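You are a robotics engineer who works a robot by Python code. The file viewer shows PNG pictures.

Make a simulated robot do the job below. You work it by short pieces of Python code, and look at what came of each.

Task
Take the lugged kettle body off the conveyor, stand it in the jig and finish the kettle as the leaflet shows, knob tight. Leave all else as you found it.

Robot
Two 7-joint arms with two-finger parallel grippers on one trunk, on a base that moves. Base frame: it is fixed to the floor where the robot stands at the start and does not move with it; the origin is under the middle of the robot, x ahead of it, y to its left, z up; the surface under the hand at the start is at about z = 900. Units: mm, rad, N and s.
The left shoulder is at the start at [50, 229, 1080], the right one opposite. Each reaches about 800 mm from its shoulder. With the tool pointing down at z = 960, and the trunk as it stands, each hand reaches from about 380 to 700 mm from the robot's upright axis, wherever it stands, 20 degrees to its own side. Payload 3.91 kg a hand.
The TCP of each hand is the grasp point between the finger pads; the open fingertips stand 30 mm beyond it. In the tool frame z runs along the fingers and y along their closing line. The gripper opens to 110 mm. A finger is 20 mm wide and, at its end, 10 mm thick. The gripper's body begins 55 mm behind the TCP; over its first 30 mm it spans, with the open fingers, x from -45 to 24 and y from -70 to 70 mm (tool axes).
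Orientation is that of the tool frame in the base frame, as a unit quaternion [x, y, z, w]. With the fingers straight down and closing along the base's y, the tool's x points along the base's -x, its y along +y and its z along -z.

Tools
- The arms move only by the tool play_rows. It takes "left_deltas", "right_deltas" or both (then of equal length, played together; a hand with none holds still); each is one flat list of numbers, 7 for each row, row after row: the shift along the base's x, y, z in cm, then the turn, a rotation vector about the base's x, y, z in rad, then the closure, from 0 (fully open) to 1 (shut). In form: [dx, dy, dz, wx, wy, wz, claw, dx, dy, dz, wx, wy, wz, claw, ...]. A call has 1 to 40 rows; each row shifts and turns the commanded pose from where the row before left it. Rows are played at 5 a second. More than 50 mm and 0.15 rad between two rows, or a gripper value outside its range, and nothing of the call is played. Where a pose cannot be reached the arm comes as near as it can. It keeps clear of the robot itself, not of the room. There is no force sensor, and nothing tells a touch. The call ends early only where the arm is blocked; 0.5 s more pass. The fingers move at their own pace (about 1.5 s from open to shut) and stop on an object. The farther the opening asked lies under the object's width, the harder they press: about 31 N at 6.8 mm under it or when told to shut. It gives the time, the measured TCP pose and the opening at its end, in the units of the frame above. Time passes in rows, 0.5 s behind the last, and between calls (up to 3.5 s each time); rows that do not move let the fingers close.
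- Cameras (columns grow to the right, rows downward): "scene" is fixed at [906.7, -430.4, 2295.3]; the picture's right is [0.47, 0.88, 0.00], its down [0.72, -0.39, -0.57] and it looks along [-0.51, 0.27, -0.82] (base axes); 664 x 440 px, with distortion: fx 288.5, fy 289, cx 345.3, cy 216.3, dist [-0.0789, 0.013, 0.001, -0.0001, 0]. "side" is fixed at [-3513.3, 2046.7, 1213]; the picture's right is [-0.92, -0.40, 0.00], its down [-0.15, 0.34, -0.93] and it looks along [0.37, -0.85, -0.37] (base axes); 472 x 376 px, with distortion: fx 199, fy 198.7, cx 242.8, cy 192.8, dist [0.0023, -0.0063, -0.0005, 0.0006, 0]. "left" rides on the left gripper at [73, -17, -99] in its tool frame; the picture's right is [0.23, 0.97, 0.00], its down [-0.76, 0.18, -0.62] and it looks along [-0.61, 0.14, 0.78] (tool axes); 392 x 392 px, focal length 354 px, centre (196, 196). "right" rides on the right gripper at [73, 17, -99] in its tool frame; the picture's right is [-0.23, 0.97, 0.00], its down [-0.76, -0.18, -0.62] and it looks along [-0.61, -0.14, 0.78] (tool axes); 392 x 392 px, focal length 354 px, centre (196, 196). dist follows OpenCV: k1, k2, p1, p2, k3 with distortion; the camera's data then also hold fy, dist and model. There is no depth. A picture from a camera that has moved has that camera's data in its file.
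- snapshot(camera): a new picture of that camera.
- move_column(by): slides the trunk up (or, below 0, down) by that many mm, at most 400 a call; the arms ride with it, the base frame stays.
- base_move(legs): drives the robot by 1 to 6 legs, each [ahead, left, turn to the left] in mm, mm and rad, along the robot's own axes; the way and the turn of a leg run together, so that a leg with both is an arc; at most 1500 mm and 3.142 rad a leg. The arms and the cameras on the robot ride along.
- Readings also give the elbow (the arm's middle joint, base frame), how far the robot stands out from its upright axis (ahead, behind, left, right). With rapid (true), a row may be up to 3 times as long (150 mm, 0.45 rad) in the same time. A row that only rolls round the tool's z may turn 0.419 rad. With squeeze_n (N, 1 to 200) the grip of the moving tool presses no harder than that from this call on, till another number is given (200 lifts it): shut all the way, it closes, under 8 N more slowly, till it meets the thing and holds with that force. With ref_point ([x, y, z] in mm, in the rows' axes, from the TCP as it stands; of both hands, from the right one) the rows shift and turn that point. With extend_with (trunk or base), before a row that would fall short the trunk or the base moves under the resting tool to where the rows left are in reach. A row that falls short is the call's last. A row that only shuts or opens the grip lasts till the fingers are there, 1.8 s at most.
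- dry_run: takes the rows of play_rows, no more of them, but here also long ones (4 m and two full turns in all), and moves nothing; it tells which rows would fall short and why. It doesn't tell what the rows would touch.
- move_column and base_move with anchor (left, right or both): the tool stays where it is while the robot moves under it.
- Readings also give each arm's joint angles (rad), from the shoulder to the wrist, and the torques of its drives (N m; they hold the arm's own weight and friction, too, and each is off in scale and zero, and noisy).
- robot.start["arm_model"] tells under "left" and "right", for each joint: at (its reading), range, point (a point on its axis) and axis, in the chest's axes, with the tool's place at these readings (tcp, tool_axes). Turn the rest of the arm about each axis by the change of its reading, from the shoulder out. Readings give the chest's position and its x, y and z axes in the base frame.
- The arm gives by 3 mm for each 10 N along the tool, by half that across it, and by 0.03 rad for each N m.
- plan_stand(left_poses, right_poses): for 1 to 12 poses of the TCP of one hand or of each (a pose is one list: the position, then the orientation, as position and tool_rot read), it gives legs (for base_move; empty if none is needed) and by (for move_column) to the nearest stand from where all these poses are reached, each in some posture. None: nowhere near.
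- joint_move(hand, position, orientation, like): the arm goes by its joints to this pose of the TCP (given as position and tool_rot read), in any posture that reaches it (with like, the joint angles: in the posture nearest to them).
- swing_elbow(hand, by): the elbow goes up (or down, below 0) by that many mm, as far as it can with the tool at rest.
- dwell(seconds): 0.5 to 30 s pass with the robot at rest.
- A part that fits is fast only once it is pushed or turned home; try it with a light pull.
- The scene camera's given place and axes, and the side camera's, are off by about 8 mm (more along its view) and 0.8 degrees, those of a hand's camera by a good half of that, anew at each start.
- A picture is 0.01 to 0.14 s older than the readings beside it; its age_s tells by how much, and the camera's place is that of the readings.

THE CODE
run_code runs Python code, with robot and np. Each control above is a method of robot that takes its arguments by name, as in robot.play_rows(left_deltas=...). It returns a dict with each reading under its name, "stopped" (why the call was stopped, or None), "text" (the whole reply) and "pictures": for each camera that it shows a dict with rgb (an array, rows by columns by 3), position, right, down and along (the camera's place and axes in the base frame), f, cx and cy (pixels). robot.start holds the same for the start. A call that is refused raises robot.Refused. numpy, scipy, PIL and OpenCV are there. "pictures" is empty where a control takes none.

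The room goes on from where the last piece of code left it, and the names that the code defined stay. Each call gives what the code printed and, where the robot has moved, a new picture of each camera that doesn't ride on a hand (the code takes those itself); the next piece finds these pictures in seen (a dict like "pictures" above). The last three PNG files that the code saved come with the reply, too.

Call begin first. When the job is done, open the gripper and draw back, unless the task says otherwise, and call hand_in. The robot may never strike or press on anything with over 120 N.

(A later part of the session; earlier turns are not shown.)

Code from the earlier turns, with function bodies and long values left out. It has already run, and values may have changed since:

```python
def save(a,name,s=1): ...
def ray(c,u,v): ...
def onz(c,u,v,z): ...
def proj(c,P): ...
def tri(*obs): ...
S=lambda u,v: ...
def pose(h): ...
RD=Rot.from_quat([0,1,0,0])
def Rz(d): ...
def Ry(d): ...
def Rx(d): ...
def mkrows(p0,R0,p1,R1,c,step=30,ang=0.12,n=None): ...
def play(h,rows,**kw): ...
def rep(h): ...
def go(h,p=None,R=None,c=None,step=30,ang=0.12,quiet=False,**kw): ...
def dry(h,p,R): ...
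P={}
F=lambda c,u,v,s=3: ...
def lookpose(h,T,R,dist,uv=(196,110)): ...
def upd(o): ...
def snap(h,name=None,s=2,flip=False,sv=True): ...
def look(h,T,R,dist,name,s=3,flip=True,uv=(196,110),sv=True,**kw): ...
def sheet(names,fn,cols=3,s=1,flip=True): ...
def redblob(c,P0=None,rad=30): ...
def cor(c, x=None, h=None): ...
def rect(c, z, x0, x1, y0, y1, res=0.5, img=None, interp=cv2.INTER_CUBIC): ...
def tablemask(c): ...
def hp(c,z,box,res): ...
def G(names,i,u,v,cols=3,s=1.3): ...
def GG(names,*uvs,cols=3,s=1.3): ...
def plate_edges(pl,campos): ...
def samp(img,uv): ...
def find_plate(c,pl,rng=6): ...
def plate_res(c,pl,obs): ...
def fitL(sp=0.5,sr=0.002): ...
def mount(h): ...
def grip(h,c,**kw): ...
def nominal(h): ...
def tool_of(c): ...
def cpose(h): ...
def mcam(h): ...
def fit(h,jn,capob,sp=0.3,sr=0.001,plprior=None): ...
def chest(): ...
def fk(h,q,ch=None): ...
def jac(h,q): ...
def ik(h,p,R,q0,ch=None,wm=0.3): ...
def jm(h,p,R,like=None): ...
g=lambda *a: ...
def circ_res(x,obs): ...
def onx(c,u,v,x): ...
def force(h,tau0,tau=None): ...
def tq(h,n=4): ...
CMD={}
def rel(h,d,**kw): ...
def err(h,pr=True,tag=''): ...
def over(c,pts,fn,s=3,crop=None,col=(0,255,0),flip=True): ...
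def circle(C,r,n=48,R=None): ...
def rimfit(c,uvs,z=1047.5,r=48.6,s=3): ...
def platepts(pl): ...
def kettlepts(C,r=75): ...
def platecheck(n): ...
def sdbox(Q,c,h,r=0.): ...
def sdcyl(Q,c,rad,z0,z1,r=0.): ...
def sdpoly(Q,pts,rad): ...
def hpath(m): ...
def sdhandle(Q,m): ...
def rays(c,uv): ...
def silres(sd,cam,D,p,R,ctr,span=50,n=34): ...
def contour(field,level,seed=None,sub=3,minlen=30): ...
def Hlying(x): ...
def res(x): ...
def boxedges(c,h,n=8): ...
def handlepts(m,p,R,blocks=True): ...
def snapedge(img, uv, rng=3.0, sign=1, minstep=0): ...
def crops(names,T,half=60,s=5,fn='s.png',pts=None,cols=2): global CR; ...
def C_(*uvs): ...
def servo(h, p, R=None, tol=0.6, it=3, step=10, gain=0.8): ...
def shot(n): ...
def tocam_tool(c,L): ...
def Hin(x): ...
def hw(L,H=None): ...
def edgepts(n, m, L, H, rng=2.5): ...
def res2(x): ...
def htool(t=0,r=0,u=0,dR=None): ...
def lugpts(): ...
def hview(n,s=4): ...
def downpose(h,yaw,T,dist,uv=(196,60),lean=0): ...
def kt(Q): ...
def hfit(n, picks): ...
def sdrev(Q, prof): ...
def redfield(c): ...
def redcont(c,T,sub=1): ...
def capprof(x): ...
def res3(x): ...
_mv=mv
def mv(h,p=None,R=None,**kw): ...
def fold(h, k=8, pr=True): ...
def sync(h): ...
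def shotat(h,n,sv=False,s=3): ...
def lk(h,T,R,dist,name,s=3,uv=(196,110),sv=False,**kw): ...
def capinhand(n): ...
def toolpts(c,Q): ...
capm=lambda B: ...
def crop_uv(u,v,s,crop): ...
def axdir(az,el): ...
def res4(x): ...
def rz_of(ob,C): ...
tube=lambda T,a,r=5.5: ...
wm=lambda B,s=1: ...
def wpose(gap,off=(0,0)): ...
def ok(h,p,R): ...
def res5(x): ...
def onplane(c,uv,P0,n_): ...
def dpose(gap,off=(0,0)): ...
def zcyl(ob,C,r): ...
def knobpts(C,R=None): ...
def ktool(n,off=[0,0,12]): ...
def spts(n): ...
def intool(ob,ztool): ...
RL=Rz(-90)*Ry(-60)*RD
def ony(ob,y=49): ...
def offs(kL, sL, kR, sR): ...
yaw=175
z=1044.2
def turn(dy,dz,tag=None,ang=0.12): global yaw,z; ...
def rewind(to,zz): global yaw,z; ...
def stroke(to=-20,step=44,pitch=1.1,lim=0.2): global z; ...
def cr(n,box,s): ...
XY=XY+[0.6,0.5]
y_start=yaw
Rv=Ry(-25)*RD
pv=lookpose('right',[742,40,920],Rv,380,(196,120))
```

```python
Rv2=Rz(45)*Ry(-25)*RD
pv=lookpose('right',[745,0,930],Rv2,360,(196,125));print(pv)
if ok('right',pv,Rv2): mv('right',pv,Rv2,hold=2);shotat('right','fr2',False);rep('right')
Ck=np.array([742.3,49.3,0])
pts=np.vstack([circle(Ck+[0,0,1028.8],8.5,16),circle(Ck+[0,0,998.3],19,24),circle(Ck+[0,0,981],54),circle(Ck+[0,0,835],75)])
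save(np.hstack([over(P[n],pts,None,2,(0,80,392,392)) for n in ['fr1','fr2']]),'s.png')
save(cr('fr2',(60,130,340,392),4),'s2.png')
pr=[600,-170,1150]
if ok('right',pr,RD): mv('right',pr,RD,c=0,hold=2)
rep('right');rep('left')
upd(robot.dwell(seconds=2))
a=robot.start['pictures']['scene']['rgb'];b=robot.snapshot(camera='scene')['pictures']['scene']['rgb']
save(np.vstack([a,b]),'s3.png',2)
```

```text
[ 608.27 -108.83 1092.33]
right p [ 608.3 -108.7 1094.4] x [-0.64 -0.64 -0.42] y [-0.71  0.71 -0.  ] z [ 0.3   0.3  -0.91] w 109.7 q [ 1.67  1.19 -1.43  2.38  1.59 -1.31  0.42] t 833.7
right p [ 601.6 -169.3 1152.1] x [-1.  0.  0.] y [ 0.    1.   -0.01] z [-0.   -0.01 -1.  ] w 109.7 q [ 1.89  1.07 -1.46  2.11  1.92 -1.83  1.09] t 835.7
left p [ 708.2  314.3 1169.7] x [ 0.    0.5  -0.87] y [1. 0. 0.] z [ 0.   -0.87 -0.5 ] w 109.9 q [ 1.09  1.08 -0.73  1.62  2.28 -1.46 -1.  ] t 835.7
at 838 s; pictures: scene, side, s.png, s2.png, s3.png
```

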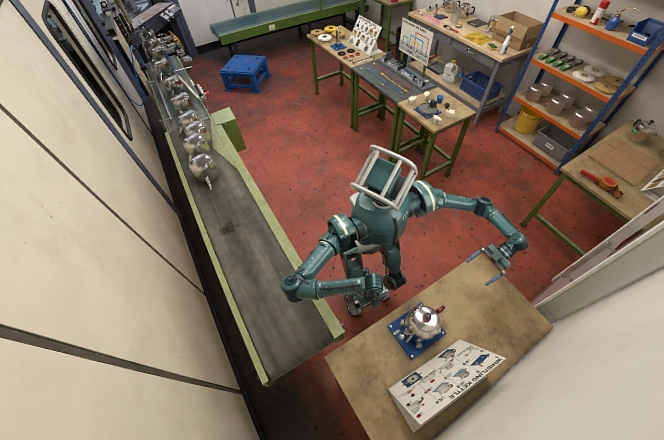

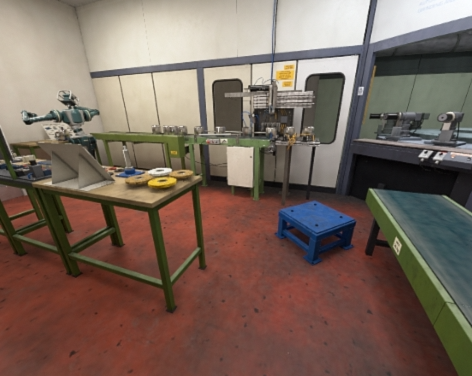

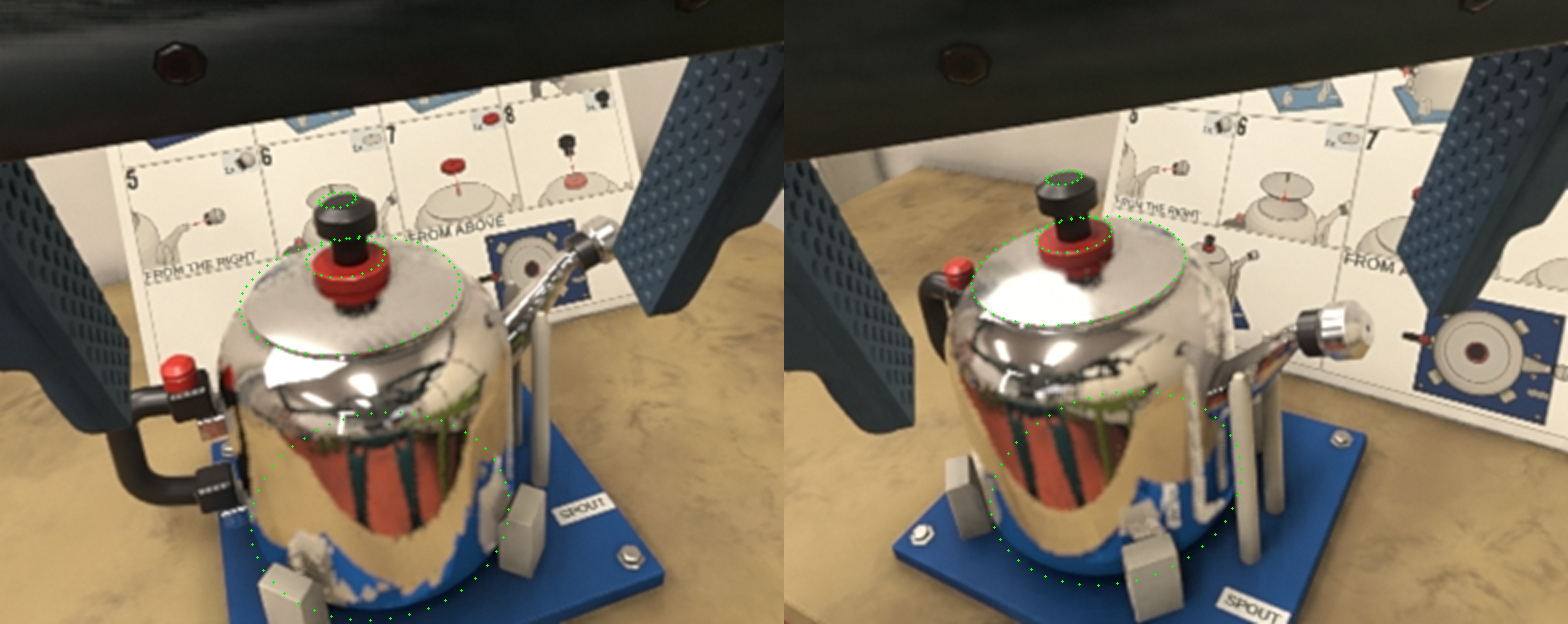

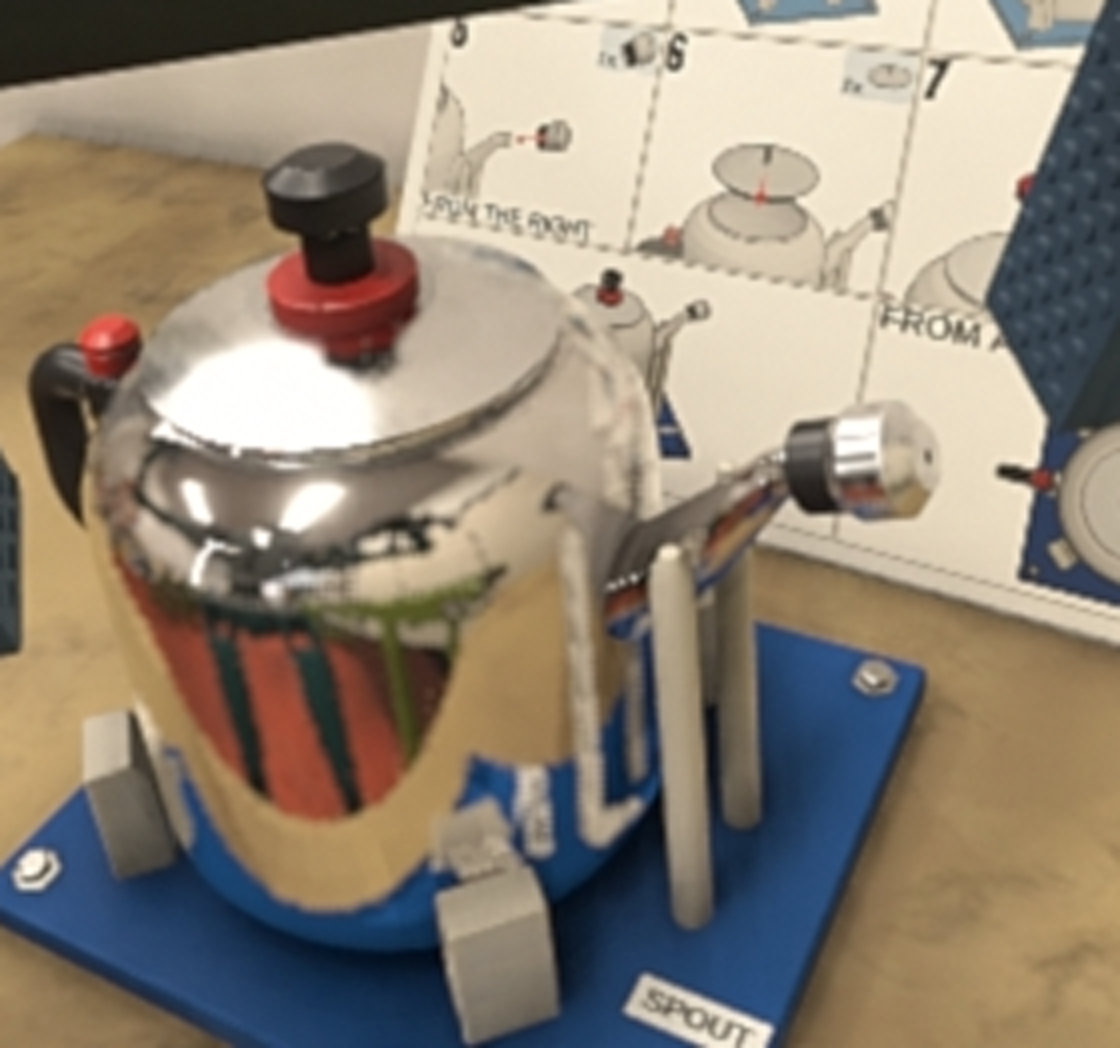

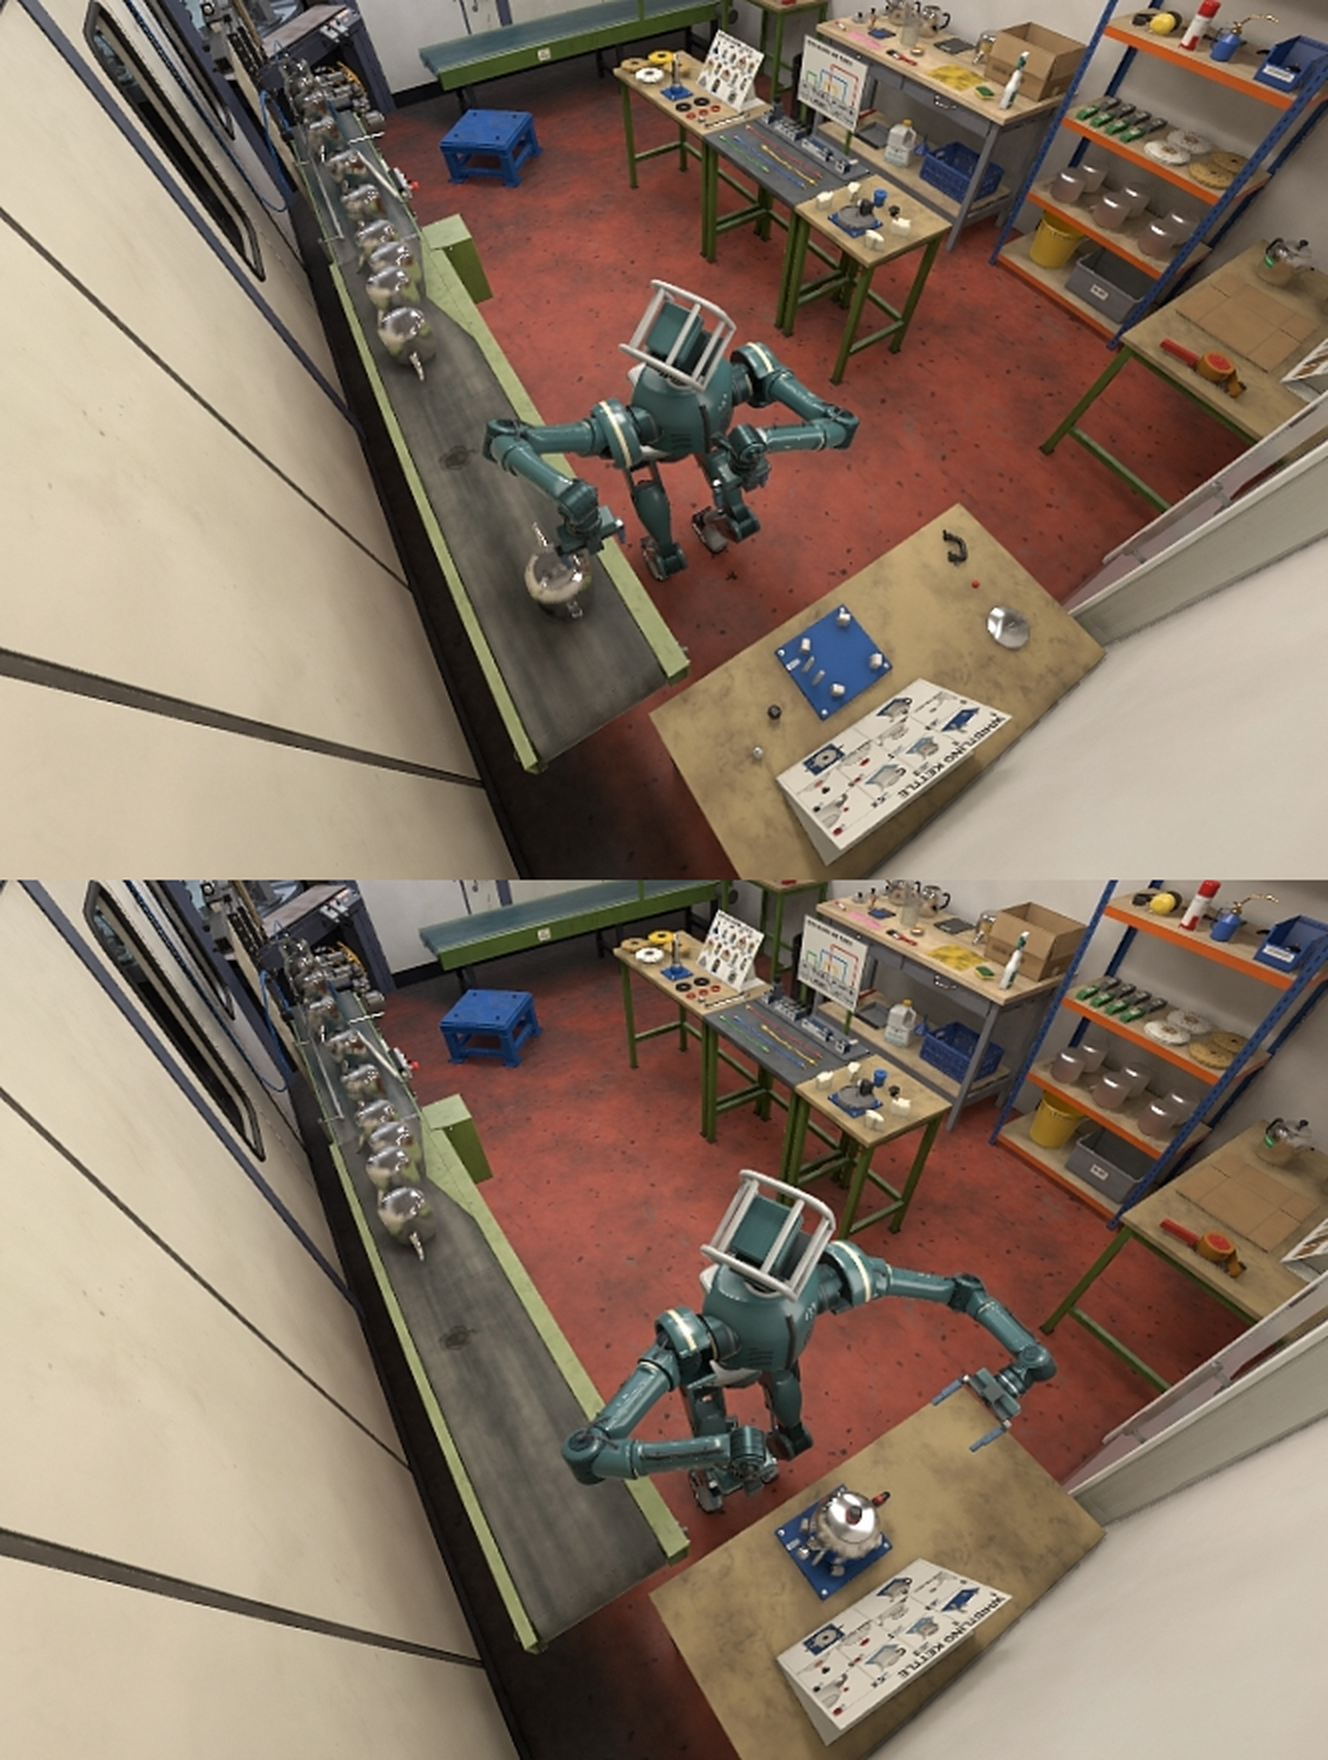

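Request:
hand_in()

```text
Handed in.
```

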